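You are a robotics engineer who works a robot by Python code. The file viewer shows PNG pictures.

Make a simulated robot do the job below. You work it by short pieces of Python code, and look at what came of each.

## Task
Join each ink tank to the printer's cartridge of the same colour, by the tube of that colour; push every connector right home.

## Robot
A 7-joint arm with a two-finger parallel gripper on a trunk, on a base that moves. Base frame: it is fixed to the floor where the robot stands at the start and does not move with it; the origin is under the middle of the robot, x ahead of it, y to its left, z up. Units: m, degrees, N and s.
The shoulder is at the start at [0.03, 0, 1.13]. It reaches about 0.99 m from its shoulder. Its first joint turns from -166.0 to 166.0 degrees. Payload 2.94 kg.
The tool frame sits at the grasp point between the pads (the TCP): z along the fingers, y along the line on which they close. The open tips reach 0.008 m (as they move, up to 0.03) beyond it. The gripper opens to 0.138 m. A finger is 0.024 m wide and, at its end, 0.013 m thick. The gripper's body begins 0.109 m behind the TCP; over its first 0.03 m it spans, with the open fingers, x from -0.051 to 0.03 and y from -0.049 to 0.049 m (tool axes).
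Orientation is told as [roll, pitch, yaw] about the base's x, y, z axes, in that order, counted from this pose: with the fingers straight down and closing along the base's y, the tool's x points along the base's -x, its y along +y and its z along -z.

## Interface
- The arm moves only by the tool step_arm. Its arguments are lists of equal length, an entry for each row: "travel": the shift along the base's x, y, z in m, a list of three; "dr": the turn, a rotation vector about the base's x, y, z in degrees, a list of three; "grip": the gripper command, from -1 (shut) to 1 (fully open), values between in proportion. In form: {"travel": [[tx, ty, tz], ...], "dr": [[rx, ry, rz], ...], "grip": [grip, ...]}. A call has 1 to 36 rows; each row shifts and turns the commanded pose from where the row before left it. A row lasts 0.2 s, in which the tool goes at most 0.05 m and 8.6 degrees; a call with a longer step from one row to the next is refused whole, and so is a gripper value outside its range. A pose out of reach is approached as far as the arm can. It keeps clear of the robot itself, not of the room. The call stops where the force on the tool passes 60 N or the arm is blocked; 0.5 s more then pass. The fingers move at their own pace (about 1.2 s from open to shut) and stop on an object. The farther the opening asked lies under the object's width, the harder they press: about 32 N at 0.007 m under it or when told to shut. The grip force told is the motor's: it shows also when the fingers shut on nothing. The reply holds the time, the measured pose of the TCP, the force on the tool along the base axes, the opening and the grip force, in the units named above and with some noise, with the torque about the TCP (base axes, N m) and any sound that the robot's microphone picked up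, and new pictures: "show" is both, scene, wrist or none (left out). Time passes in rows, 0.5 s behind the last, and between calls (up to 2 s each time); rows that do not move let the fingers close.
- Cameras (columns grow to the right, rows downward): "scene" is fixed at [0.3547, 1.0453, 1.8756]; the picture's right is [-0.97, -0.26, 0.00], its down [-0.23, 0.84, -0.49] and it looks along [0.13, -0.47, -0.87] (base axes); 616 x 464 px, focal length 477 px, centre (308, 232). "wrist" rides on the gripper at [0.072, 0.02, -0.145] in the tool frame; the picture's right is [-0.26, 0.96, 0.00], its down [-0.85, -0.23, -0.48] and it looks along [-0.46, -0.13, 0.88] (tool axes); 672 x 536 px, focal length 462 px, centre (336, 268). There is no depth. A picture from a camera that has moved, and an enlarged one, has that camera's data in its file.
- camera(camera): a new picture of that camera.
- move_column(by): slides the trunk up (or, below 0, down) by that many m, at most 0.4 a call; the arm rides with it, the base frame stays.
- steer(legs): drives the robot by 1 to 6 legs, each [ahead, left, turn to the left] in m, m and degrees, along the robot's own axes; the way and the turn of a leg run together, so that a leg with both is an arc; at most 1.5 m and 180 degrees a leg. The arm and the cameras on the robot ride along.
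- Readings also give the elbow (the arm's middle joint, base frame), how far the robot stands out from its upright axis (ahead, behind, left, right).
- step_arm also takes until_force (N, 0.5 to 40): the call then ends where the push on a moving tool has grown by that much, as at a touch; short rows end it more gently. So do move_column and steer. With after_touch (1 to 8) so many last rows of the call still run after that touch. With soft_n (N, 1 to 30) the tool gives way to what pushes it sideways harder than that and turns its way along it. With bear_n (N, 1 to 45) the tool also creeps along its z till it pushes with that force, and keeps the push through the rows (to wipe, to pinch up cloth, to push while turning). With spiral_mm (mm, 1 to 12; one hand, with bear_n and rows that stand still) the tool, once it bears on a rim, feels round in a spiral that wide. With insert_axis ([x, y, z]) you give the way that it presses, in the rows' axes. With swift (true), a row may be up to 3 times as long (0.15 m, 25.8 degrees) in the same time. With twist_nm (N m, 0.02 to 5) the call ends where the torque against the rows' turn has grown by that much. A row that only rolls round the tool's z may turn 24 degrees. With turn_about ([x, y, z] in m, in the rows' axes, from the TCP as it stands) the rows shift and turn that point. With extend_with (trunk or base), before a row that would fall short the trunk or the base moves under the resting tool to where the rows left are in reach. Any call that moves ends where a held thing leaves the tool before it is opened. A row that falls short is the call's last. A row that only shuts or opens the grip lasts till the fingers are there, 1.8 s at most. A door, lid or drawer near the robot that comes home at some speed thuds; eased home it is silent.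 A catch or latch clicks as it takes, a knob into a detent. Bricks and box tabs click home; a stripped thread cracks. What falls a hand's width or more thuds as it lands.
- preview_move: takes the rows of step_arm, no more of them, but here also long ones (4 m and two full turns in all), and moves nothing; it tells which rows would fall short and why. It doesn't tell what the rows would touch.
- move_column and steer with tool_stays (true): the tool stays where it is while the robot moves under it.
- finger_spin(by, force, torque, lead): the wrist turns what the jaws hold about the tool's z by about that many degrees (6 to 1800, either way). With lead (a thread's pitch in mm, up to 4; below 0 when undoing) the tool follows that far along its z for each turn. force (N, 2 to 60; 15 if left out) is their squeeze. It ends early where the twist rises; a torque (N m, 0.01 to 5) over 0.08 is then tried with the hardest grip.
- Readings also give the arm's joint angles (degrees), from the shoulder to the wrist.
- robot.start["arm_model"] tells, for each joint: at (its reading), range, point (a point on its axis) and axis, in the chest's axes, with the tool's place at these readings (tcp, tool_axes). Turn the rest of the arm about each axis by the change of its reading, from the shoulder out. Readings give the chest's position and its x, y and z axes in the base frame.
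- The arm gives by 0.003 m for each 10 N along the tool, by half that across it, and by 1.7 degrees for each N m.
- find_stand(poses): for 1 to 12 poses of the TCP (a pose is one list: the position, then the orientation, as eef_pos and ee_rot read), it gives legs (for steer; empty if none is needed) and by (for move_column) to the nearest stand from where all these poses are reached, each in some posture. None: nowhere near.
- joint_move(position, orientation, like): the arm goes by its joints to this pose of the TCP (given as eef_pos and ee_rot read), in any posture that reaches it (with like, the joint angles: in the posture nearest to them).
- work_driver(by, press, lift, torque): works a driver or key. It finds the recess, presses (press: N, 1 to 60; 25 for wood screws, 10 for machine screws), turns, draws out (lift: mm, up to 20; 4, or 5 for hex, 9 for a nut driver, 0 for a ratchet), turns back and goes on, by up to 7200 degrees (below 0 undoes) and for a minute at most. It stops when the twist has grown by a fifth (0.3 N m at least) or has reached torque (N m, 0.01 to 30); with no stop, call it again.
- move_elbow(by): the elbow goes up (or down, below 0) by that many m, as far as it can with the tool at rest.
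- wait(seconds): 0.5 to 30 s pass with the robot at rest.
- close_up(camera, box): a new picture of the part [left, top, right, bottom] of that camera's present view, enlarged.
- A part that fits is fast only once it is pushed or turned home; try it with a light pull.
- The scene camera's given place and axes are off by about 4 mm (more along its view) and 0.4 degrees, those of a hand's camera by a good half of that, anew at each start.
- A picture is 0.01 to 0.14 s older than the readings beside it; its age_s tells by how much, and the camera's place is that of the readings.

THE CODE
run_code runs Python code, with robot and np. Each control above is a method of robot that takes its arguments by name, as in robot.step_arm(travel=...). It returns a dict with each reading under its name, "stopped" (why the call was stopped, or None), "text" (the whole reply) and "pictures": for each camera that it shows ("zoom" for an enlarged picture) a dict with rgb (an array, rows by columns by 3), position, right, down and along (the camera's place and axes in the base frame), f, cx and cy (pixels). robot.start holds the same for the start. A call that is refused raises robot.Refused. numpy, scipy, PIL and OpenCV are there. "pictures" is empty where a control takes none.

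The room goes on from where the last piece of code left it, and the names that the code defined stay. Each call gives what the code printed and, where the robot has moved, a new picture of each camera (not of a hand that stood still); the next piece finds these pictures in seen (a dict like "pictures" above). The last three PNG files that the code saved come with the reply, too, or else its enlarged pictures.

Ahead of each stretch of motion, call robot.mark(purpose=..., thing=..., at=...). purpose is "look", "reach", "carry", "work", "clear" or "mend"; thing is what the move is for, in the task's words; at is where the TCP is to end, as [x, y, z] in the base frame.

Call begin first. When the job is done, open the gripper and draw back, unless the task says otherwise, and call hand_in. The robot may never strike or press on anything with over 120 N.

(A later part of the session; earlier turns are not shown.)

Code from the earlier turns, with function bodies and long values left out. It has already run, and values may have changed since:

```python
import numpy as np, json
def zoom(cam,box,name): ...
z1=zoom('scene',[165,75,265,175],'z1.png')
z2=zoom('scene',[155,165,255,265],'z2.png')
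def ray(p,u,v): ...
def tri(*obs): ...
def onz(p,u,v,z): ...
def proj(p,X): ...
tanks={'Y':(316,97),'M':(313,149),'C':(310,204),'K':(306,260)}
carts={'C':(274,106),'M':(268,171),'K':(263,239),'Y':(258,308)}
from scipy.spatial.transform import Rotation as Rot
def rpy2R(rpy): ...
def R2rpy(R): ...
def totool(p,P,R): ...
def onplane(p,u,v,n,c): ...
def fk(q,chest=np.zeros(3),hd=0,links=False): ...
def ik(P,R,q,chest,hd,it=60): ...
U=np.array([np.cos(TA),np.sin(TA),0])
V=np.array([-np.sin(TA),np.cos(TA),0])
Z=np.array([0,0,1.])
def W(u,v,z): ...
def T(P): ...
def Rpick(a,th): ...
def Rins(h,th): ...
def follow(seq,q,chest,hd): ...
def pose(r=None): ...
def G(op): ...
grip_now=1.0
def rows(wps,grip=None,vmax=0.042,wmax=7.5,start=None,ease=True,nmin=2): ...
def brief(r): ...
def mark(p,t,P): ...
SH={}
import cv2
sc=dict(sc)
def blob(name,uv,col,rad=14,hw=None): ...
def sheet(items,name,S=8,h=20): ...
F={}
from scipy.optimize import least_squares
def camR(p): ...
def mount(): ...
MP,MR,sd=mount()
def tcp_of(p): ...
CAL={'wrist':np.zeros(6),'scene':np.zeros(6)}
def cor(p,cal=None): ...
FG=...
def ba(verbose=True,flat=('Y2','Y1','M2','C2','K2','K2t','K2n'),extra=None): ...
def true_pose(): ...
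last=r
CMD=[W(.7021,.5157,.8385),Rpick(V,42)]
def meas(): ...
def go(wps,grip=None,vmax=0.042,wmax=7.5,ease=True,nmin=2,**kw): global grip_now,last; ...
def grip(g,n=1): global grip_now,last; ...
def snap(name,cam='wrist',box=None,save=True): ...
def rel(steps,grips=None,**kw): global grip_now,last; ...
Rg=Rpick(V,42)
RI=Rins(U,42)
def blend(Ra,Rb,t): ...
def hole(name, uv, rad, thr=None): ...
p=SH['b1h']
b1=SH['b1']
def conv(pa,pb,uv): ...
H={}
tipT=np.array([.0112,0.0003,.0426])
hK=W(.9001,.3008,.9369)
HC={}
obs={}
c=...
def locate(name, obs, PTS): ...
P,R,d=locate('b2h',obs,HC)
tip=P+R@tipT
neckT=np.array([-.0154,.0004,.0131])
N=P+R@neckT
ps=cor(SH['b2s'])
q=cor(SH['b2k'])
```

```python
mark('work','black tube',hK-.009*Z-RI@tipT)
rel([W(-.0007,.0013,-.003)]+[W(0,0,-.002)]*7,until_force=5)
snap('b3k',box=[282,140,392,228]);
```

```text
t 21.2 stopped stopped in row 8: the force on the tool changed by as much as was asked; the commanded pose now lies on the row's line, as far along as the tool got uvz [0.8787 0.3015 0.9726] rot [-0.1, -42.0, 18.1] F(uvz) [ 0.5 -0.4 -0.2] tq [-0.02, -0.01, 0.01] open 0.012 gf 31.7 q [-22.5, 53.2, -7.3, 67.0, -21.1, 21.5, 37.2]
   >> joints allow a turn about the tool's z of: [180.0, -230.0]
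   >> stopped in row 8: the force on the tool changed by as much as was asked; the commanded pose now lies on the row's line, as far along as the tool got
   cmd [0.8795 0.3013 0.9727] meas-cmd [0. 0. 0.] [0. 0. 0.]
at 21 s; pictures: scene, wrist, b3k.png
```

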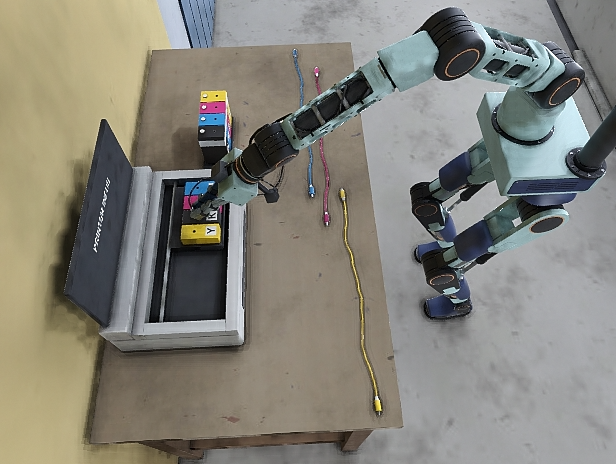

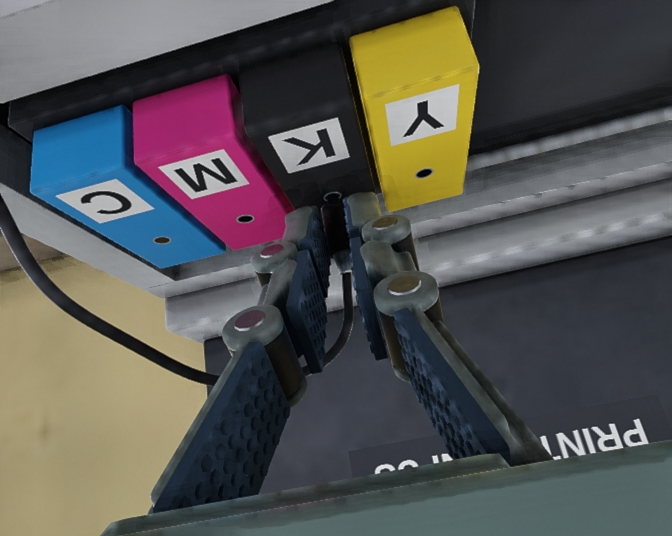

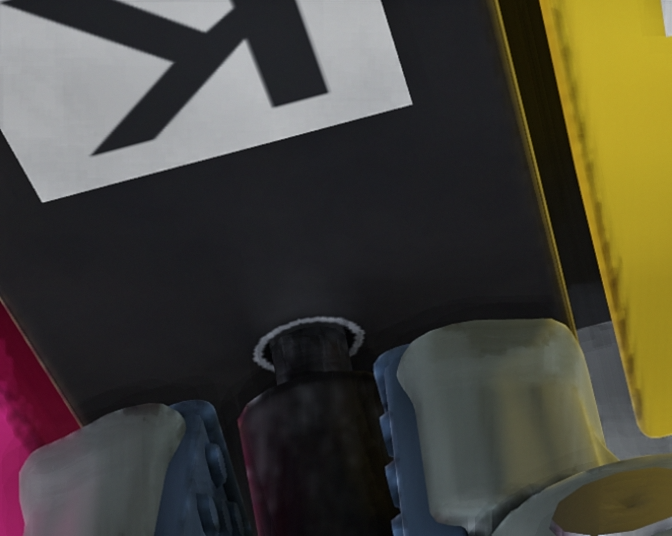

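```python
CMD[1]=RI
rel([W(.00015,0,-.0012)]*12,until_force=22)
snap('b4k',box=[282,140,392,228]);
```

```text
t 23.8 stopped None uvz [0.8784 0.3014 0.9675] rot [0.2, -43.0, 18.0] F(uvz) [-1.7  0.2 11.6] tq [0.04, -0.19, 0.03] open 0.012 gf 31.4 q [-23.1, 53.8, -8.4, 67.7, -21.3, 19.4, 38.2]
   >> joints allow a turn about the tool's z of: [190.0, -240.0]
   >> heard: snap
   cmd [0.8813 0.3013 0.9583] meas-cmd [-2.2 -0.5  9.2] [ 0.39 -0.83  0.17]
at 24 s; pictures: scene, wrist, b4k.png
```

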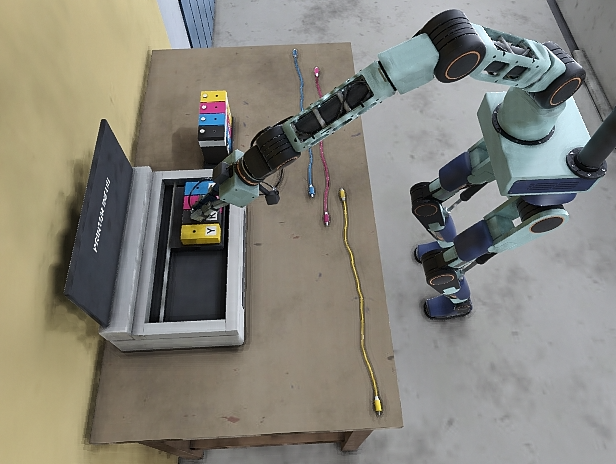

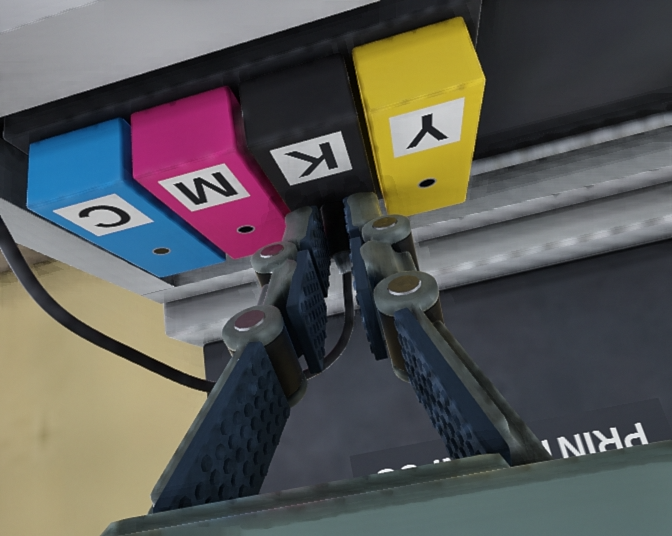

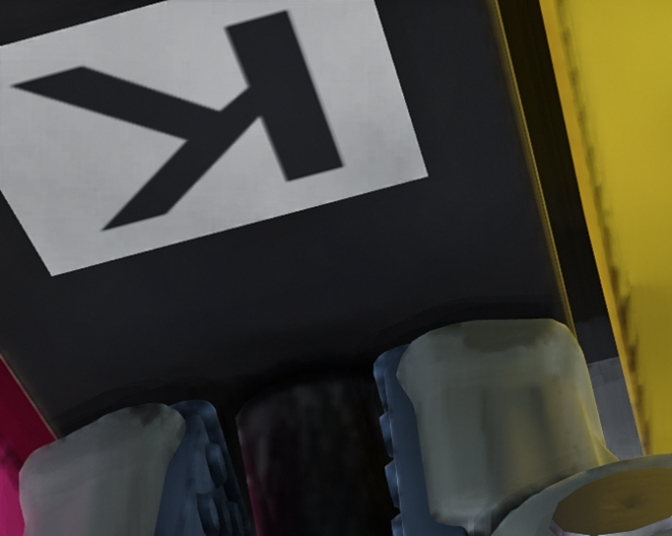

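```python
rel([W(-.0005,0,.003)]*2+[W(-.0002,0,.0015)]*4+[[0,0,0]]*2,until_force=15)
snap('b5k',box=[282,140,392,228]);
```

```text
t 25.6 stopped None uvz [0.879  0.301  0.9674] rot [-0.1, -41.9, 18.1] F(uvz) [ 3.2  0.4 -3.3] tq [0.0, 0.0, 0.0] open 0.012 gf 31.7 q [-22.7, 53.5, -7.6, 67.4, -21.0, 20.9, 37.3]
   >> mean force: [3.19, 1.19, -2.68]
   >> joints allow a turn about the tool's z of: [190.0, -240.0]
   cmd [0.8795 0.3013 0.9703] meas-cmd [-1.  -0.5 -2.6] [-0.15  0.11  0.07]
at 26 s; pictures: scene, wrist, b5k.png
```

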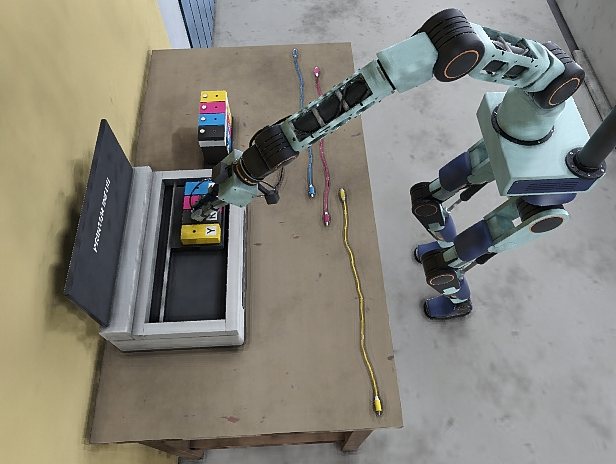

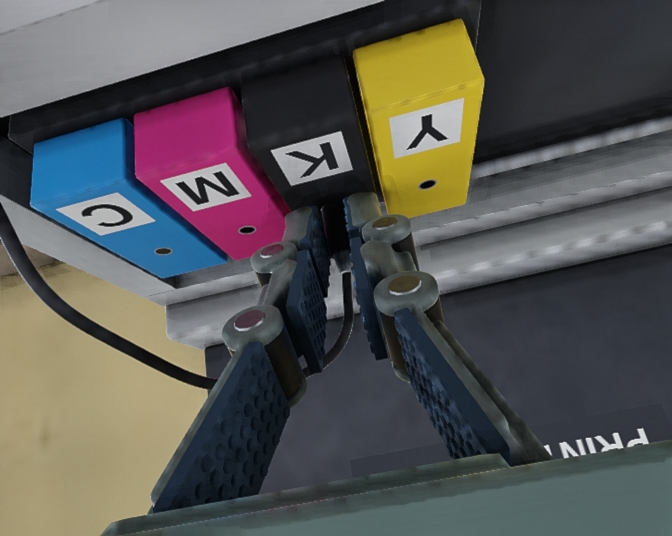

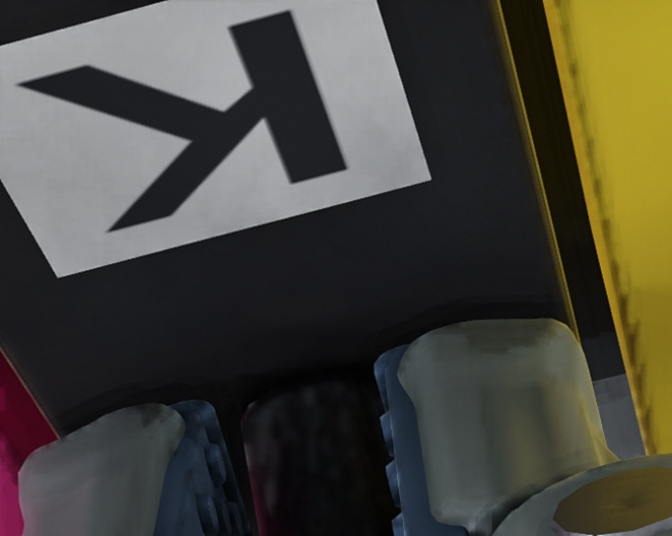

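```python
HOME={'cK':(CMD[0].copy(),)}
P=CMD[0].copy();zt=RI[:,2];Rn=Rpick(-V,42)
mark('clear','black tube',P-.06*zt)
grip(G(.024))
mark('reach','black tube',W(.70,.0,.83))
go([(P-.06*zt+.005*Z,RI),(W(.76,.25,1.09),blend(RI,Rn,.3)),(W(.70,.06,1.06),blend(RI,Rn,.85))])
snap('c1',save=False);snap('c1s','scene',box=[170,90,330,250]);
```

```text
t 26.7 stopped None uvz [0.8788 0.3011 0.9678] rot [-0.1, -41.9, 18.1] F(uvz) [ 0.2 -0.6  0. ] tq [-0.02, 0.05, -0.01] open 0.0237 gf 0.1 q [-22.7, 53.5, -7.6, 67.2, -20.9, 21.0, 37.3]
   >> mean force: [0.24, 0.07, -0.36]
   >> joints allow a turn about the tool's z of: [190.0, -240.0]
t 30.5 stopped None uvz [0.6969 0.0599 1.0583] rot [-11.8, 36.0, 89.6] F(uvz) [ 1.3  0.1 -0.2] tq [-0.02, -0.01, 0.02] open 0.0236 gf 0.2 q [-10.0, 42.6, 3.3, 69.4, -39.7, 79.9, -51.4]
   >> joints allow a turn about the tool's z of: [270.0, -130.0]
   cmd [0.7  0.06 1.06] meas-cmd [-2.2 -0.1 -0.8] [ 0.02 -0.17 -0.05]
at 30 s; pictures: scene, wrist, c1s.png
```

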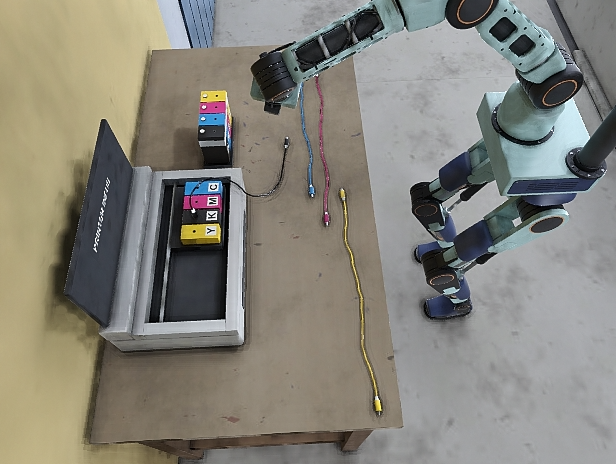

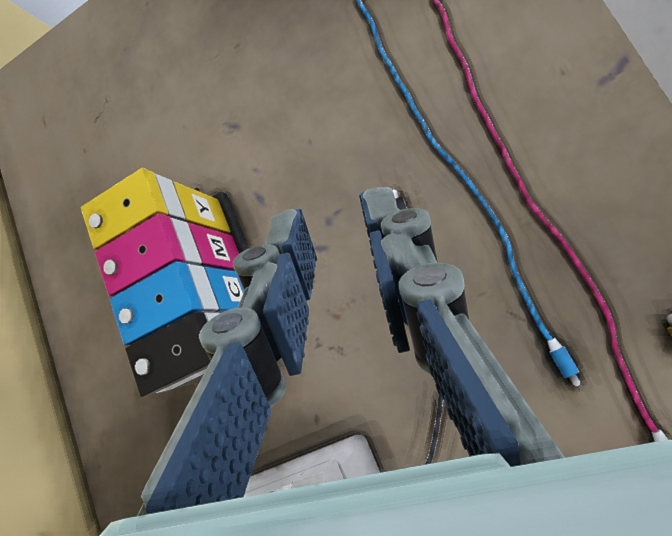

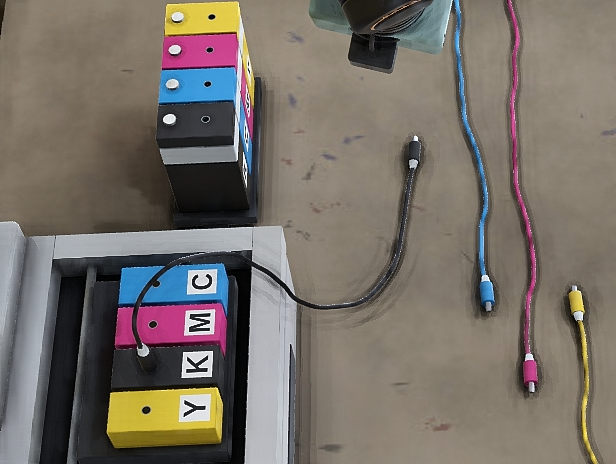

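```python
snap('c1h',box=[60,180,260,380]);snap('c1k','scene',box=[260,120,320,180])
HT={}
for k,uv in {'Y':(127,202),'M':(142,249),'C':(159,298),'K':(177,350)}.items():
    c,e=hole('c1h',conv(SH['c1'],SH['c1h'],uv),22);c2,e2=hole('z1',tanks[k],11)
    F['t'+k]=[('z1',c2),('c1h',c)]
    X,er=tri((cor(z1),*c2),(cor(SH['c1h']),*c));HT[k]=X;print(k,c,e,c2,e2,T(X),np.round(er,4))
```

```text
Y [246.2439  61.2086] [19.6 24.3] [316.4535  96.8355] [10.4 13.5] [ 0.87   -0.0875  0.9307] [0.0008 0.0008]
M [288.8785 186.248 ] [20.1 24.8] [313.3002 149.6552] [10.  12.8] [ 0.8701 -0.0462  0.9303] [0.0008 0.0008]
C [333.6011 317.6386] [21.  25.4] [310.0188 204.1406] [10.2 13.1] [ 0.8702 -0.0048  0.93  ] [0.0008 0.0008]
K [380.6111 455.8124] [21.7 26.4] [306.642  260.4291] [10.  12.7] [0.8703 0.0367 0.9297] [0.0008 0.0008]
at 30 s; pictures: c1h.png, c1k.png
```

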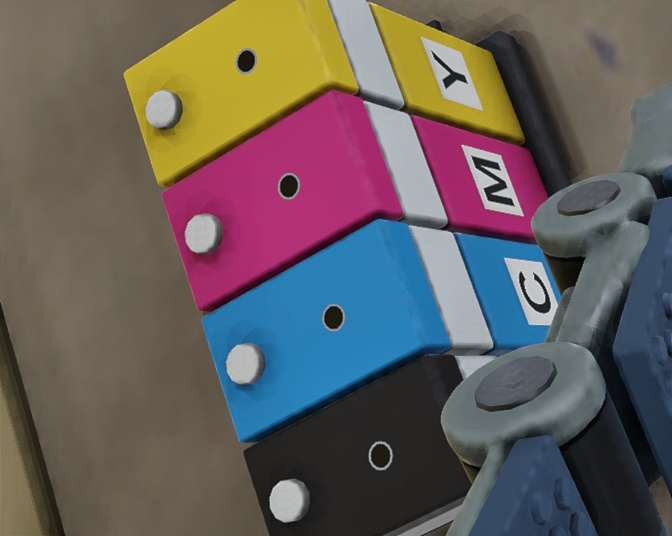

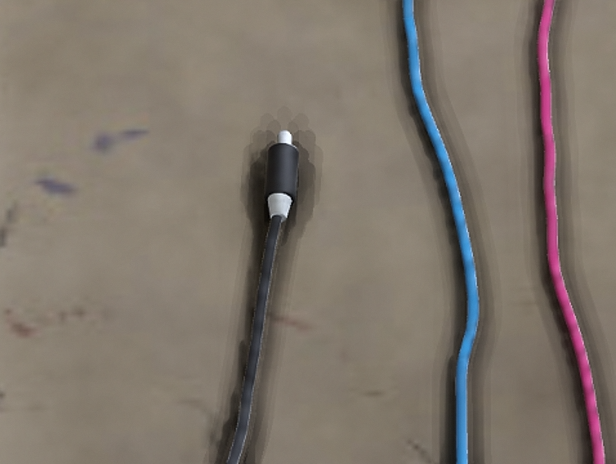

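```python
snap('c1c',box=[520,325,610,400],save=False)
F['C2'].append(('c1c',blob('c1c',conv(SH['c1'],SH['c1c'],(563,362)),'C',110)))
for k in 'CMKY':F['c'+k].append(('b2h',obs[k]))
F['K2t'].append(('a3k',(286,95)));F['K2n'].append(('a3k',(355,432)))
def viewid(n):
    p=SH[n];return tuple(np.round(p['position'],4)) if p['cam']=='wrist' else None
def ba2(known={}):
    names=list(F);X0=np.array([tri(*[(cor(SH[n]),*uv) for n,uv in F[k]])[0] for k in names])
    views={}
    for n in [n for k in F for n,_ in F[k]]+[f[2] for f in FG]:
        if viewid(n) is not None:views.setdefault(viewid(n),n)
    vi={v:i for i,v in enumerate(views)};nv=len(vi);o=16+6*nv
    flat=('Y2','Y1','M2','C2','K2','K2t','K2n')
    def res(x,split=False):
        cal={'wrist':x[:6],'scene':x[6:12]};zt,zc,s1,s2=x[12:16];D=x[16:o].reshape(-1,6);X=dict(zip(names,x[o:].reshape(-1,3)));out=[];lab=[];C={}
        def cc(n):
            if n not in C:
                q=cor(SH[n],cal)
                if viewid(n) is not None:
                    d=D[vi[viewid(n)]];Rr=Rot.from_rotvec(d[3:]).as_matrix();P=tcp_of(SH[n])[0]
                    q['position']=P+d[:3]+Rr@(q['position']-P)
                    for a in('right','down','along'):q[a]=Rr@q[a]
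                C[n]=q
            return C[n]
        def add(v,l):v=np.atleast_1d(v);out.extend(v);lab.extend([l]*len(v))
        for k in names:
            for n,uv in F[k]:
                p=cc(n);d=np.linalg.norm(X[k]-p['position']);sig=np.hypot(0.5,(0.0001 if k[0] in 'ct' and len(k)==2 else .0003)*p['f']/d)
                add((proj(p,X[k])-uv)/sig,k+n)
            if k in flat:add((X[k][2]-zc)/0.0004,k+'z')
        for row,s in ((['cC','cM','cK','cY'],s1),(['tY','tM','tC','tK'],s2)):
            for a,b in zip(row,row[1:]):add([(np.linalg.norm(X[a]-X[b])-s)/.0001,(X[a][2]-X[b][2])/.00005],'row')
        for k,v in known.items():add((X[k]-v)/.001,'known'+k)
        for n,uv,pn,sx,sy in FG:
            P,R=tcp_of(SH[pn]);Xk=P+D[vi[viewid(pn)]][:3]+R@np.array([sx*0.0115,sy*0.0168,zt]);p=cc(n)
            d=np.linalg.norm(Xk-p['position']);add((proj(p,Xk)-uv)/((0.0007 if p['cam']=='wrist' else 0.001)*p['f']/d),'fg'+n)
        for v,n in views.items():
            d=D[vi[v]];add(d[:3]/.001,'v'+n);add((d[:3]+tcp_of(SH[n])[0]-SH[n]['P'])/.001,'vr'+n);add(d[3:]/np.radians(.07),'vo'+n)
        add(np.r_[x[:3]/0.002,x[3:6]/np.radians(.2),x[6:9]/[.004,.004,.008],x[9:12]/np.radians(.4)],'prior')
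        return (np.array(out),lab) if split else np.array(out)
    s=least_squares(res,np.r_[CAL['wrist'],CAL['scene'],.026,.808,.04,.04,np.zeros(6*nv),X0.ravel()],x_scale=1e-3,loss='soft_l1',f_scale=2,max_nfev=25)
    x=s.x;sdv=np.sqrt(np.diag(np.linalg.inv(s.jac.T@s.jac)));PT=dict(zip(names,x[o:].reshape(-1,3)))
    for c,i in(('wrist',0),('scene',6)):print(c,x[i:i+3]*1e3,np.degrees(x[i+3:i+6]),'sd',sdv[i:i+3]*1e3,np.degrees(sdv[i+3:i+6]))
    print('zt,zc,s1,s2',x[12:16],sdv[12:16]*1e3);r,lab=res(x,True)
    print('rms',np.sqrt(np.mean(r**2)),[(l,round(float(v),1)) for l,v in zip(lab,r) if abs(v)>2])
    for i,k in enumerate(names):print(k,T(PT[k]),(sdv[o+3*i:o+3+3*i]*1e3).round(1))
    return PT,{'wrist':x[:6],'scene':x[6:12]},x[13]
PT,CAL2,ZC=ba2()
```

```text
wrist [-1.9979 -0.4832 -2.2451] [ 0.1747  0.0577 -0.171 ] sd [0.4881 0.6675 0.7321] [0.0896 0.0901 0.0839]
scene [-0.0792 -0.6578 -6.3412] [ 0.0592 -0.5165 -0.1208] sd [2.757  2.5814 1.8783] [0.1257 0.1352 0.0972]
zt,zc,s1,s2 [0.0293 0.8067 0.0401 0.0421] [1.1706 1.0545 0.1885 0.1817]
rms 0.46001188838811746 []
Y2 [0.5106 0.7183 0.8065] [0.8 1.  1.1]
Y1 [0.5411 0.1721 0.8066] [0.7 0.7 1.1]
M2 [0.5889 0.2455 0.8068] [0.7 0.6 1.1]
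C2 [0.6234 0.1564 0.807 ] [0.7 0.6 1.1]
K2 [0.7022 0.534  0.8067] [0.5 0.7 1.1]
K2t [0.7021 0.5538 0.8067] [0.5 0.8 1.1]
K2n [0.7021 0.5148 0.8067] [0.5 0.7 1.1]
corner [0.4588 0.7622 0.7982] [1.4 1.3 1.3]
cC [0.9015 0.2212 0.9348] [0.9 0.6 1. ]
cM [0.9013 0.2613 0.9348] [0.8 0.6 1. ]
cK [0.9013 0.3014 0.9348] [0.7 0.5 1. ]
cY [0.9012 0.3414 0.9348] [0.7 0.6 1. ]
tY [ 0.8721 -0.0925  0.9222] [1.3 1.  1.3]
tM [ 0.872  -0.0504  0.9222] [1.2 0.9 1.3]
tC [ 0.8718 -0.0084  0.9222] [1.1 0.8 1.3]
tK [0.8717 0.0337 0.9222] [1.1 0.7 1.3]
at 30 s; pictures: 101_zoom.png
```

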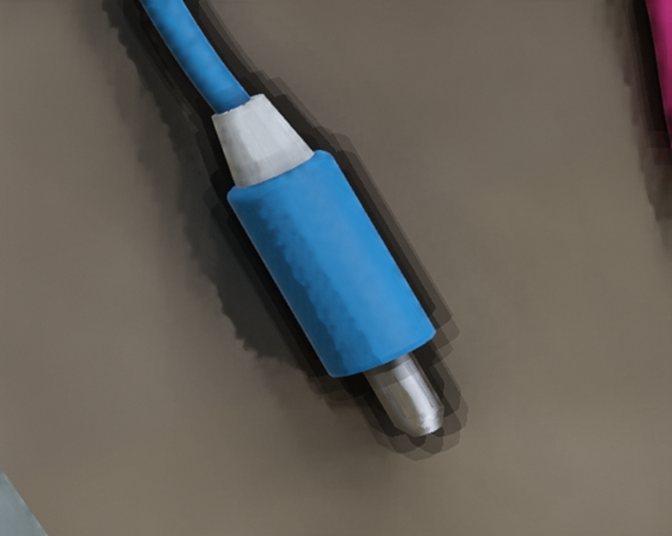

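```python
CAL.update(CAL2);ZC=0.8065
a=totool(cor(SH['a5k']),*tcp_of(SH['a5k']));nrm=Rg.T@Z
tipT=onplane(a,292,77,nrm,ZC-.8285);neckT=onplane(a,360,428,nrm,ZC-.8285);print(tipT,neckT,np.linalg.norm(tipT-neckT))
print('hole from home',T(W(.879,.301,.9675)+RI@tipT+.009*Z))
def endpose(name,tip,neck,body=None):
    p=cor(SH[name]);A=onz(p,*tip,ZC);C=onz(p,*neck,ZC);a=(A-C)/np.linalg.norm(A-C)
    B=(A+C)/2 if body is None else onz(p,*body,ZC)
    print('tip',T(A),'neck',T(C),'body',T(B),'len',np.linalg.norm(A-C).round(4),'dir from u',np.degrees(np.arctan2(a@V,a@U)).round(1))
    return B,a
B,a=endpose('c1k',(286,131),(278.5,217),(283,170))
# K2 grasp: body centre to TCP along the axis
print('K2 body-TCP',T(PT['K2'])[1]-.5125)
# tube on the way down, traced in the scene picture
p=cor(SH['c1s'])
for uv in [(405,220),(395,262),(375,292),(350,304),(320,307),(295,297),(270,275),(240,257)]: print(uv,T(onz(p,*uv,.803)),T(onz(p,*uv,.90)))
```

```text
[0.0113 0.0007 0.0454] [-0.015   0.0005  0.0162] 0.03932168074810526
hole from home [0.901  0.3017 0.9352]
tip [ 0.6852 -0.0357  0.8065] neck [0.689  0.0053 0.8065] body [ 0.6868 -0.0169  0.8065] len 0.0412 dir from u -95.3
K2 body-TCP 0.02152069847492577
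(405, 220) [0.6984 0.0657 0.803 ] [0.695  0.1396 0.9   ]
(395, 262) [0.709 0.115 0.803] [0.7046 0.1844 0.9   ]
(375, 292) [0.7284 0.1485 0.803 ] [0.7223 0.2149 0.9   ]
(350, 304) [0.7519 0.1608 0.803 ] [0.7437 0.2261 0.9   ]
(320, 307) [0.7799 0.1627 0.803 ] [0.7692 0.2278 0.9   ]
(295, 297) [0.8035 0.1502 0.803 ] [0.7906 0.2165 0.9   ]
(270, 275) [0.8276 0.1239 0.803 ] [0.8126 0.1925 0.9   ]
(240, 257) [0.8568 0.1015 0.803 ] [0.8391 0.1721 0.9   ]
at 30 s; pictures: none, as the robot has not moved
```

```python
OFF=.0212
def pregrasp(B,a,h=.855):
    P=B-OFF*a;P[2]=h;return P,Rpick(a,42)
Pp,Rp=pregrasp(B,a)
mark('reach','black tube',np.r_[Pp[:2],.829])
CMD[0]=CMD[0]+W(-.001,0,0)
go([(Pp-.008*a+.05*Z,Rp),(Pp,Rp)],G(.0235))
def conshot(name,B):
    snap(name,save=False);c=proj(cor(SH[name]),B);snap(name+'k',box=[c[0]-70,c[1]-56,c[0]+70,c[1]+56])
conshot('c2',B)
```

```text
t 32.4 stopped None uvz [0.6862 0.0043 0.8543] rot [-0.1, 48.0, 102.8] F(uvz) [ 0.3  1.2 -0.1] tq [0.01, 0.02, 0.01] open 0.0236 gf 0.0 q [-10.8, 64.3, -1.7, 70.1, -48.0, 70.0, -47.6]
   >> joints allow a turn about the tool's z of: [270.0, -130.0]
   cmd [0.6887 0.0042 0.855 ] meas-cmd [-1.1  0.3 -0.1] [-0.01 -0.07  0.19]
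at 32 s; pictures: scene, wrist, c2k.png
```

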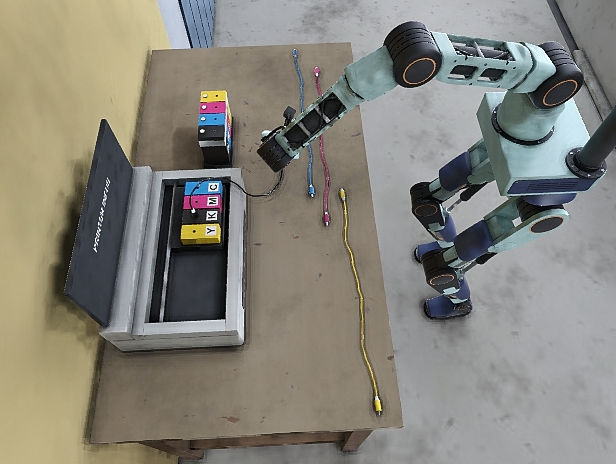

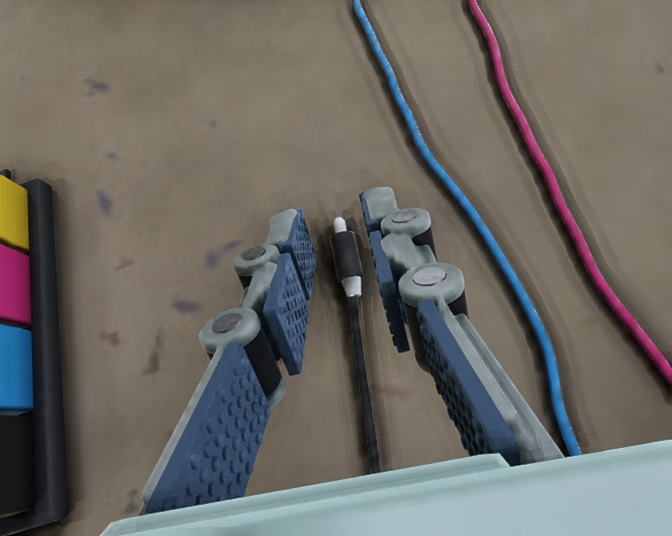

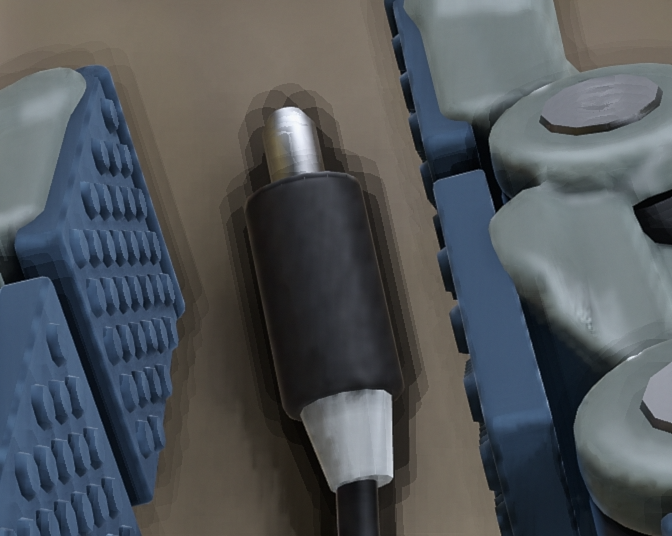

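```python
def atcmd(name):
    p=dict(SH[name]);P,_=p['cmd'];R=tcp_of(p)[1];p['position']=P+R@MP;SH[name+'@']=p;return name+'@'
B,a=endpose(atcmd('c2k'),(288,110),(358,484))
def take(B,a,z=.8290):
    P,R=pregrasp(B,a,z+.005);print('shift',T(P-CMD[0])*1e3)
    go([(P,R)],G(.0205),vmax=.012)
    rel([-.0015*Z]*5,until_force=2.5)
    CMD[0]=np.r_[P[:2],CMD[0][2]];CMD[1]=R
take(B,a)
snap('c3k',box=[262,170,422,298]);
```

```text
tip [ 0.6865 -0.0356  0.8065] neck [0.6906 0.0044 0.8065] body [ 0.6886 -0.0156  0.8065] len 0.0403 dir from u -95.8
shift [  1.9594   1.326  -21.    ]
t 33.5 stopped None uvz [0.6903 0.0047 0.8331] rot [-0.1, 48.0, 102.1] F(uvz) [ 0.3 -0.3  0.7] tq [-0.01, -0.01, 0.02] open 0.0206 gf 0.1 q [-10.7, 67.3, -1.8, 67.6, -47.8, 69.9, -47.0]
   >> joints allow a turn about the tool's z of: [270.0, -130.0]
   cmd [0.6907 0.0055 0.834 ] meas-cmd [ 0.3 -1.1  0.2] [ 0.01 -0.12 -0.03]
t 35.1 stopped stopped in row 5: the force on the tool changed by as much as was asked; the commanded pose now lies on the row's line, as far along as the tool got uvz [0.6888 0.0041 0.8284] rot [-0.1, 48.0, 102.1] F(uvz) [0.  0.  1.1] tq [-0.01, 0.03, -0.02] open 0.0206 gf 0.0 q [-10.7, 67.9, -1.9, 67.4, -47.8, 69.6, -46.8]
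   >> joints allow a turn about the tool's z of: [270.0, -130.0]
   >> stopped in row 5: the force on the tool changed by as much as was asked; the commanded pose now lies on the row's line, as far along as the tool got
   cmd [0.6901 0.0042 0.8293] meas-cmd [0. 0. 0.] [0. 0. 0.]
at 35 s; pictures: scene, wrist, c3k.png
```

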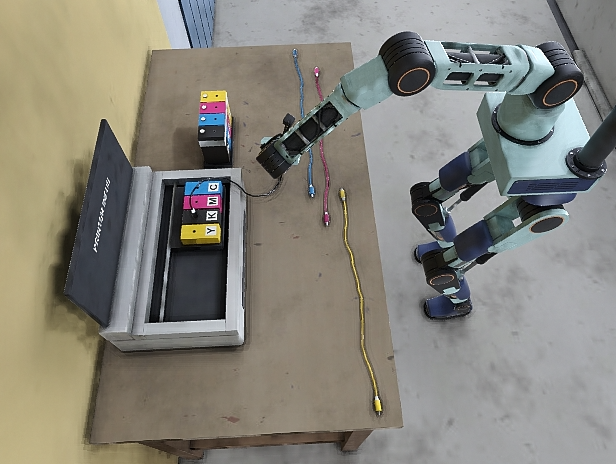

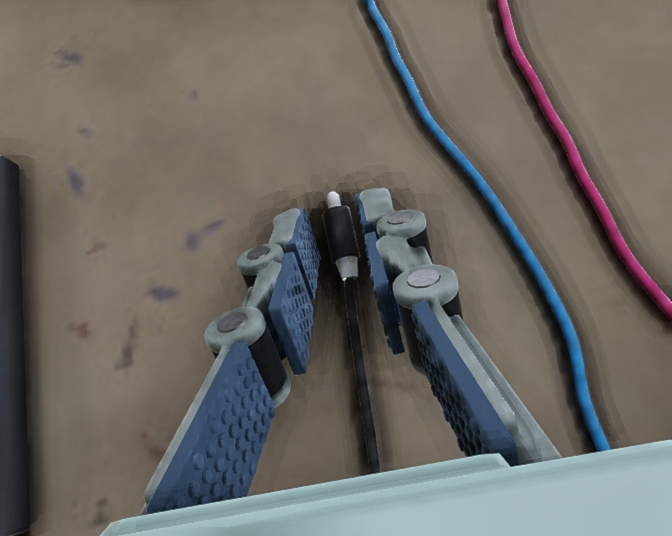

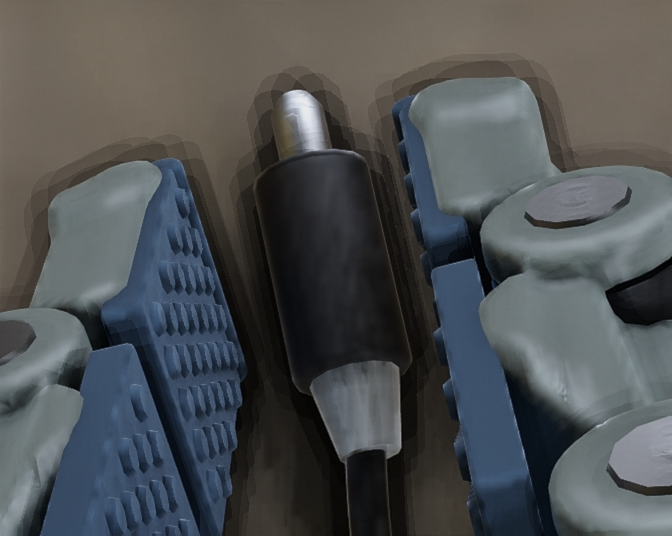

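```python
rel([-.0007*a,[0,0,0]],[grip_now,-1])
def held(name,zt,tip,neck):
    q=totool(cor(SH[name]),*tcp_of(SH[name]));n=Rpick(V,42).T@Z
    t=onplane(q,*tip,n,ZC-zt);k=onplane(q,*neck,n,ZC-zt);print('tipT',t,'neckT',k,np.linalg.norm(t-k));return t,k
snap('c4k',box=[262,170,422,298]);zg=CMD[0][2]
assert 0.010<last['opening']<0.0135
P0,Ra=CMD[0].copy(),CMD[1].copy();hK=PT['tK']
goal=hK+.022*Z-.004*U-RI@tipT
wps=[(P0+.07*Z+.005*U,blend(Ra,RI,.1)),(W(.76,.02,.985),blend(Ra,RI,.6)),(goal,RI)]
print(robot.preview_move(**rows(wps,start=tuple(CMD)))['text'])
mark('carry','black tube',hK-.009*Z-RI@tipT)
go(wps)
snap('d1',save=False);snap('d1k',box=[262,170,422,298]);snap('d1s','scene',box=[170,60,330,250]);
```

```text
t 36.0 stopped None uvz [0.6886 0.0051 0.8289] rot [-0.1, 48.0, 102.1] F(uvz) [-0.2 -0.6 -0.5] tq [0.03, -0.01, -0.02] open 0.0119 gf 31.6 q [-10.8, 67.9, -1.9, 67.3, -47.8, 69.7, -46.7]
   >> joints allow a turn about the tool's z of: [270.0, -130.0]
   cmd [0.6908 0.0062 0.8293] meas-cmd [-0.7 -0.9 -0.1] [ 0.01 -0.05 -0.01]
every row is in reach
t 39.9 stopped None uvz [0.8431 0.0326 0.9839] rot [0.3, -42.0, 17.6] F(uvz) [ 0.1 -1.1 -0.2] tq [0.02, -0.01, -0.03] open 0.0119 gf 31.9 q [13.2, 42.6, 9.2, 85.7, -1.8, 10.3, -6.8]
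   >> joints allow a turn about the tool's z of: [230.0, -220.0]
   cmd [0.8457 0.033  0.9855] meas-cmd [-2.  -0.3 -1.6] [ 0.16  0.05 -0.21]
at 40 s; pictures: scene, wrist, c4k.png, d1k.png, d1s.png
```

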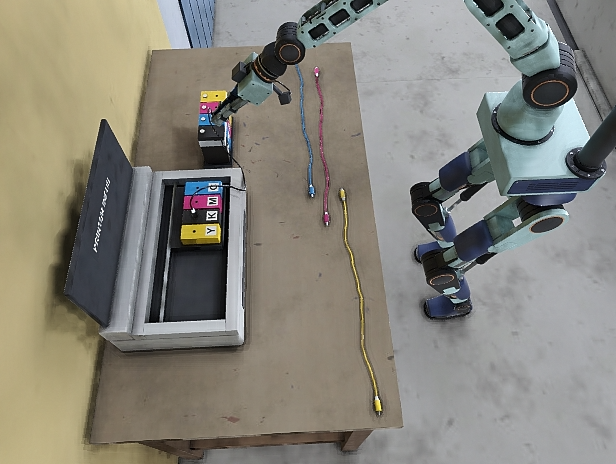

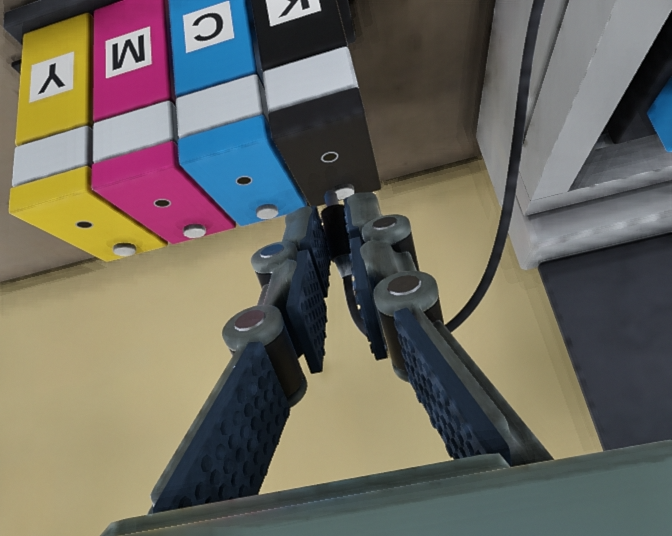

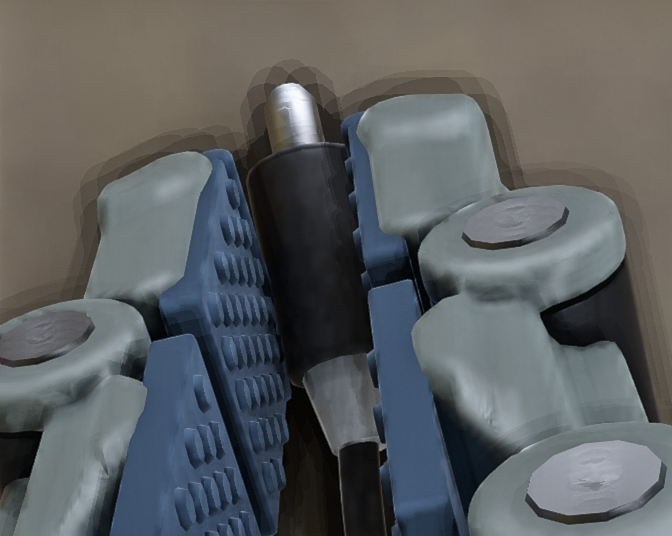

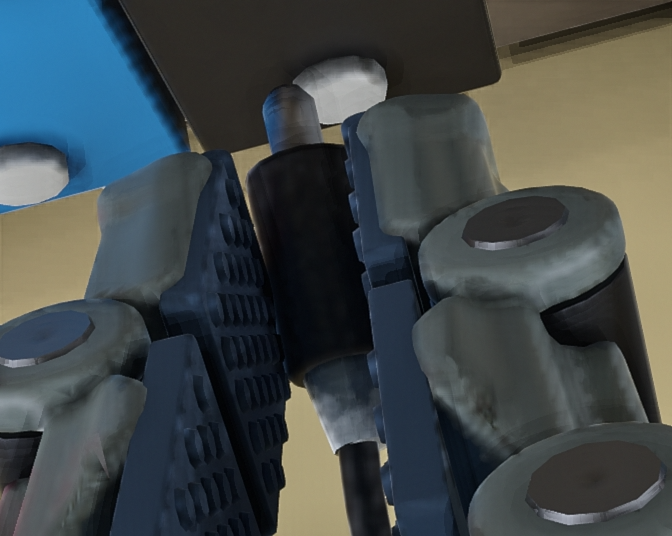

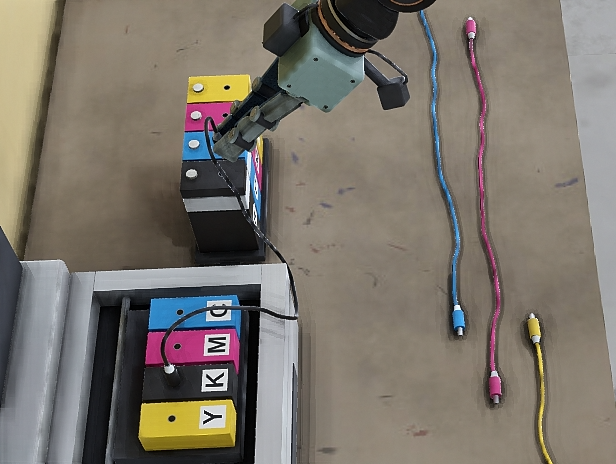

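```python
tipT,neckT=held('d1k',zg-.0003,(286,87),(360,445))
snap('d1h',box=[65,120,365,260])
obs={}
for k,uv in {'Y':(84,225),'M':(162,203),'C':(244,181),'K':(330,157)}.items():
    c,e=hole('d1h',conv(SH['d1'],SH['d1h'],uv),27);obs[k]=c;print(k,c,e)
    F['t'+k].append(('d1h',c))
PT,CAL2,zc=ba2({'cK':W(.901,.3017,.9352)})
```

```text
tipT [ 0.0105 -0.0002  0.0453] neckT [-0.0164  0.0002  0.0154] 0.04016632652618669
Y [ 43.2955 345.8535] [16.1 36.8]
M [217.9678 297.6683] [17.2 35.5]
C [401.0205 247.2669] [18.8 34.5]
K [593.1178 194.5093] [19.9 35.1]
wrist [-2.1027 -0.3343 -2.4068] [ 0.1842  0.069  -0.1631] sd [0.4564 0.576  0.6334] [0.0871 0.0831 0.0715]
scene [ 0.2138 -0.7062 -5.9251] [ 0.0619 -0.5232 -0.0876] sd [2.6804 2.3271 1.6378] [0.1156 0.1317 0.0845]
zt,zc,s1,s2 [0.0291 0.8071 0.04   0.042 ] [0.9866 0.8993 0.1526 0.1574]
rms 0.45712153038567865 []
Y2 [0.5107 0.7182 0.8069] [0.8 0.9 0.9]
Y1 [0.541  0.1723 0.8071] [0.7 0.6 1. ]
M2 [0.5887 0.2457 0.8072] [0.6 0.6 1. ]
C2 [0.6233 0.1567 0.8075] [0.6 0.6 1. ]
K2 [0.7021 0.5339 0.8071] [0.5 0.6 0.9]
K2t [0.702  0.5536 0.8071] [0.5 0.7 0.9]
K2n [0.702  0.5147 0.8071] [0.5 0.6 1. ]
corner [0.4589 0.762  0.7986] [1.3 1.2 1.2]
cC [0.9011 0.2213 0.9351] [0.6 0.5 0.7]
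cM [0.901  0.2613 0.9351] [0.6 0.5 0.7]
cK [0.9009 0.3013 0.9351] [0.5 0.5 0.7]
cY [0.9008 0.3413 0.9351] [0.5 0.5 0.7]
tY [ 0.8715 -0.0915  0.9233] [0.9 0.7 0.8]
tM [ 0.8713 -0.0495  0.9233] [0.9 0.6 0.8]
tC [ 0.8712 -0.0075  0.9233] [0.8 0.6 0.8]
tK [0.871  0.0344 0.9233] [0.8 0.5 0.8]
at 40 s; pictures: d1h.png
```

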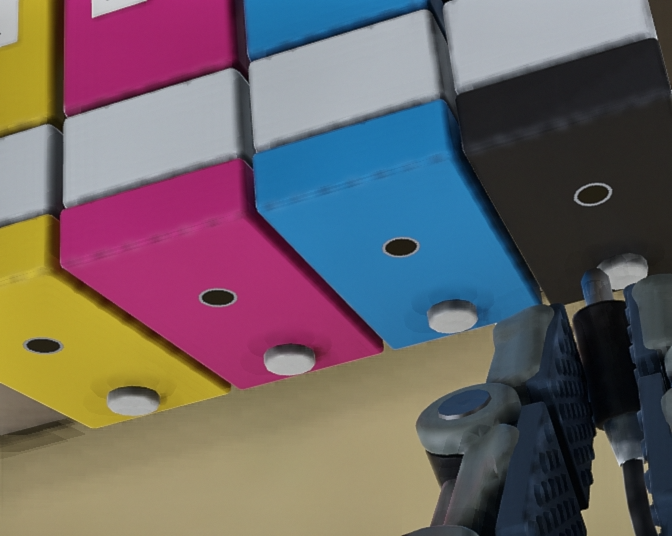

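```python
CAL.update(CAL2);ZC=.8068
HC={k:PT['c'+k] for k in 'CMKY'};HT={k:PT['t'+k] for k in 'CMKY'}
tipT,neckT=held('d1k',ZC+.022,(286,87),(360,445))
def aim(name,obs,PTS,k):
    P,R,d=locate(name,obs,PTS);tip=P+R@tipT;e=PTS[k]-tip
    print('hole-tip mm',T(e)*1e3,'tcp',T(P),'cmd',T(CMD[0]),'axis',T(R@(tipT-neckT)/np.linalg.norm(tipT-neckT)));return e
e=aim('d1h',obs,HT,'K')
mark('work','black tube',HT['K']-.009*Z-RI@tipT)
go([(CMD[0]+e+.005*Z,RI)],vmax=.01)
snap('d2',save=False);snap('d2k',box=[282,140,392,228]);snap('d2h',box=[65,140,365,280],save=False)
def holes(name,PTS,keys,rad=27):
    p=cor(SH[name]);o={}
    for k in keys:
        c0=proj(p,PTS[k]);c,e=hole(name,c0,rad);c,e=hole(name,c,rad);o[k]=c;print(k,c0.round(1),c.round(1),e)
    return o
obs=holes('d2h',HT,'YMCK');e=aim('d2h',obs,HT,'K')
```

```text
tipT [ 0.0106 -0.0002  0.0446] neckT [-0.0162  0.0001  0.0149] 0.040081048070493654
shift [-0.3952 -0.6572 -0.4252] res [ 0.1 -1.3 -0.4 -0.1 -0.3  0.5  0.6  0.7]
hole-tip mm [  5.1211   2.3499 -19.8818] tcp [0.8439 0.0323 0.9834] cmd [0.8457 0.033  0.9855] axis [ 0.    -0.007 -1.   ]
t 40.7 stopped None uvz [0.8491 0.0358 0.969 ] rot [0.2, -41.9, 17.7] F(uvz) [-0.   0.3 -0.6] tq [0.03, 0.04, 0.01] open 0.0119 gf 32.0 q [12.3, 44.6, 8.5, 84.6, -1.9, 9.5, -6.6]
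   >> joints allow a turn about the tool's z of: [240.0, -220.0]
   cmd [0.8508 0.0354 0.9706] meas-cmd [-1.4  0.4 -1.8] [ 0.05  0.15 -0.18]
Y [  8.9 355.6] [ 16.1 347.4] [15.6 35.1]
M [190.9 307.2] [196.  298.8] [16.6 37.2]
C [382.3 256.3] [386.3 247.9] [18.3 36.2]
K [583.9 202.7] [586.4 194.5] [19.4 36.6]
shift [-1.1009 -0.6312  2.2742] res [-1.2 -1.2  1.2 -0.1  0.1  0.6 -0.1  0.7]
hole-tip mm [ 0.4793 -0.3319 -7.2459] tcp [0.8487 0.035  0.9708] cmd [0.8508 0.0354 0.9706] axis [-0.0026 -0.0083 -1.    ]
at 41 s; pictures: scene, wrist, d2k.png
```

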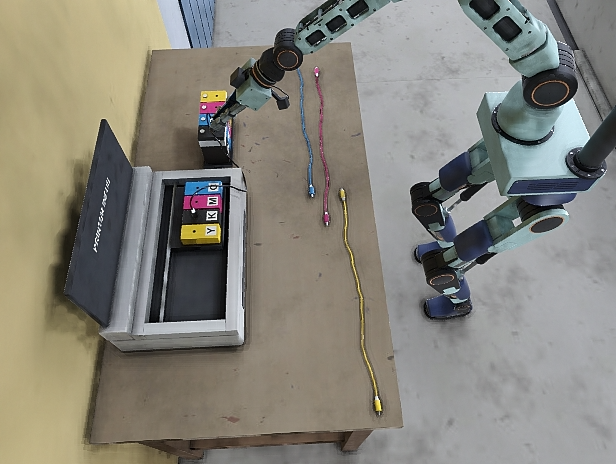

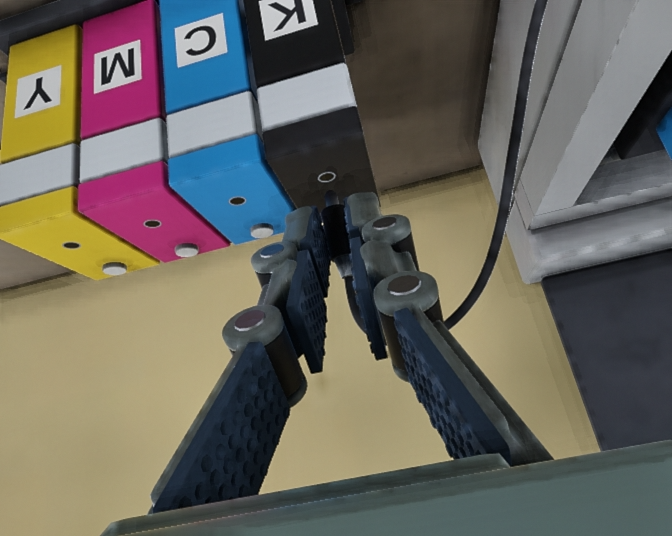

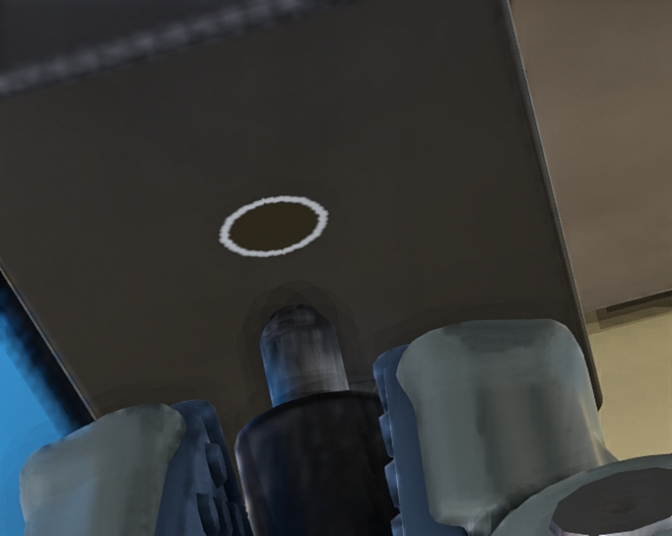

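```python
def press(e,extra=.010):
    lat=np.r_[e[:2],0];d=-e[2]+.009
    n=int(np.ceil((d-.003)/.002));st=[lat-.003*Z]+[-(d-.003)/n*Z]*n+[W(.00015,0,-extra/6)]*6
    return rel(st,until_force=20)
press(e)
snap('d3k',box=[282,140,392,228]);
```

```text
t 43.7 stopped None uvz [0.8496 0.0342 0.9519] rot [0.2, -42.8, 17.7] F(uvz) [-6.1  0.3 12.8] tq [0.06, -0.12, -0.02] open 0.0119 gf 32.3 q [12.6, 46.6, 8.7, 84.9, -2.0, 6.5, -6.9]
   >> joints allow a turn about the tool's z of: [240.0, -220.0]
   >> heard: snap
   cmd [0.8522 0.035  0.9443] meas-cmd [-2.6 -1.   7.8] [ 0.37 -0.66 -0.17]
at 44 s; pictures: scene, wrist, d3k.png
```

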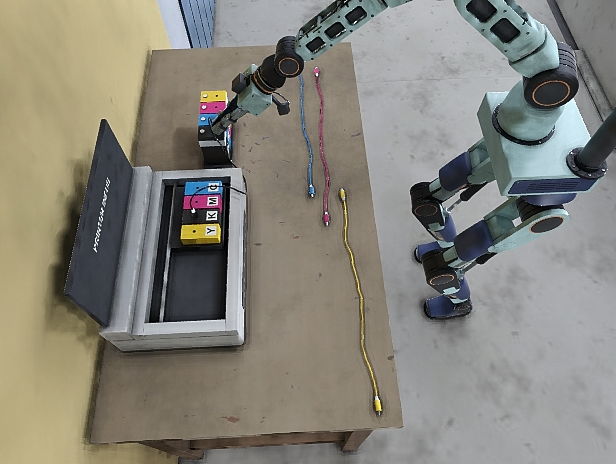

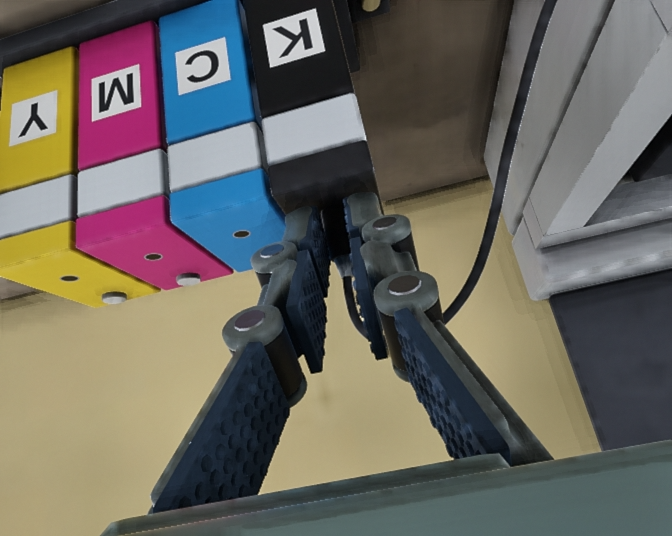

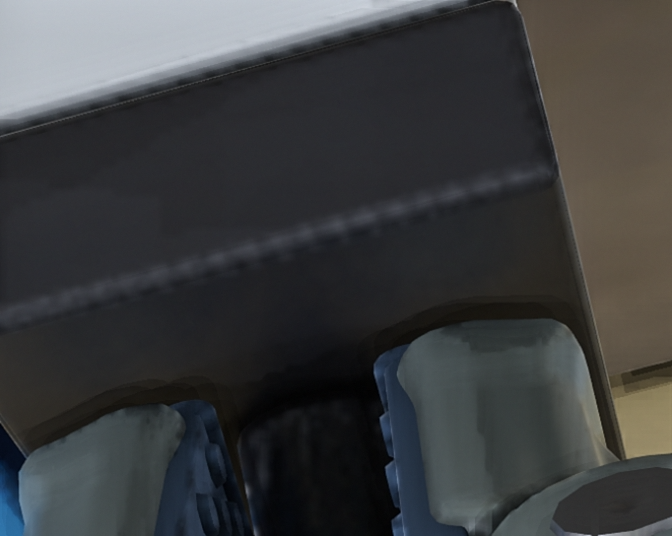

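```python
def pulltest(du=0.):
    z0=meas()[0][2];up=z0-CMD[0][2]+.0045
    rel([W(du/2,0,(up-.006)/2)]*2+[.0015*Z]*4+[[0,0,0]]*2,until_force=min(40,last['contact_force'][2]+4.5))
    print('rise mm',round((meas()[0][2]-z0)*1e3,1))
pulltest(-.0016)
snap('d4k',box=[282,140,392,228]);snap('d4s','scene',box=[165,75,265,175]);
```

```text
t 45.5 stopped None uvz [0.8496 0.0342 0.9523] rot [0.2, -41.8, 17.7] F(uvz) [ 3.5 -0.8 -3.7] tq [0.0, -0.06, 0.0] open 0.0119 gf 32.3 q [12.5, 46.1, 8.6, 84.7, -2.0, 7.9, -6.8]
   >> mean force: [3.64, 1.0, -3.2]
   >> joints allow a turn about the tool's z of: [240.0, -220.0]
   cmd [0.8506 0.035  0.9567] meas-cmd [-0.2 -0.9 -4.5] [ 0.    0.22 -0.18]
rise mm -0.0
at 46 s; pictures: scene, wrist, d4k.png, d4s.png
```

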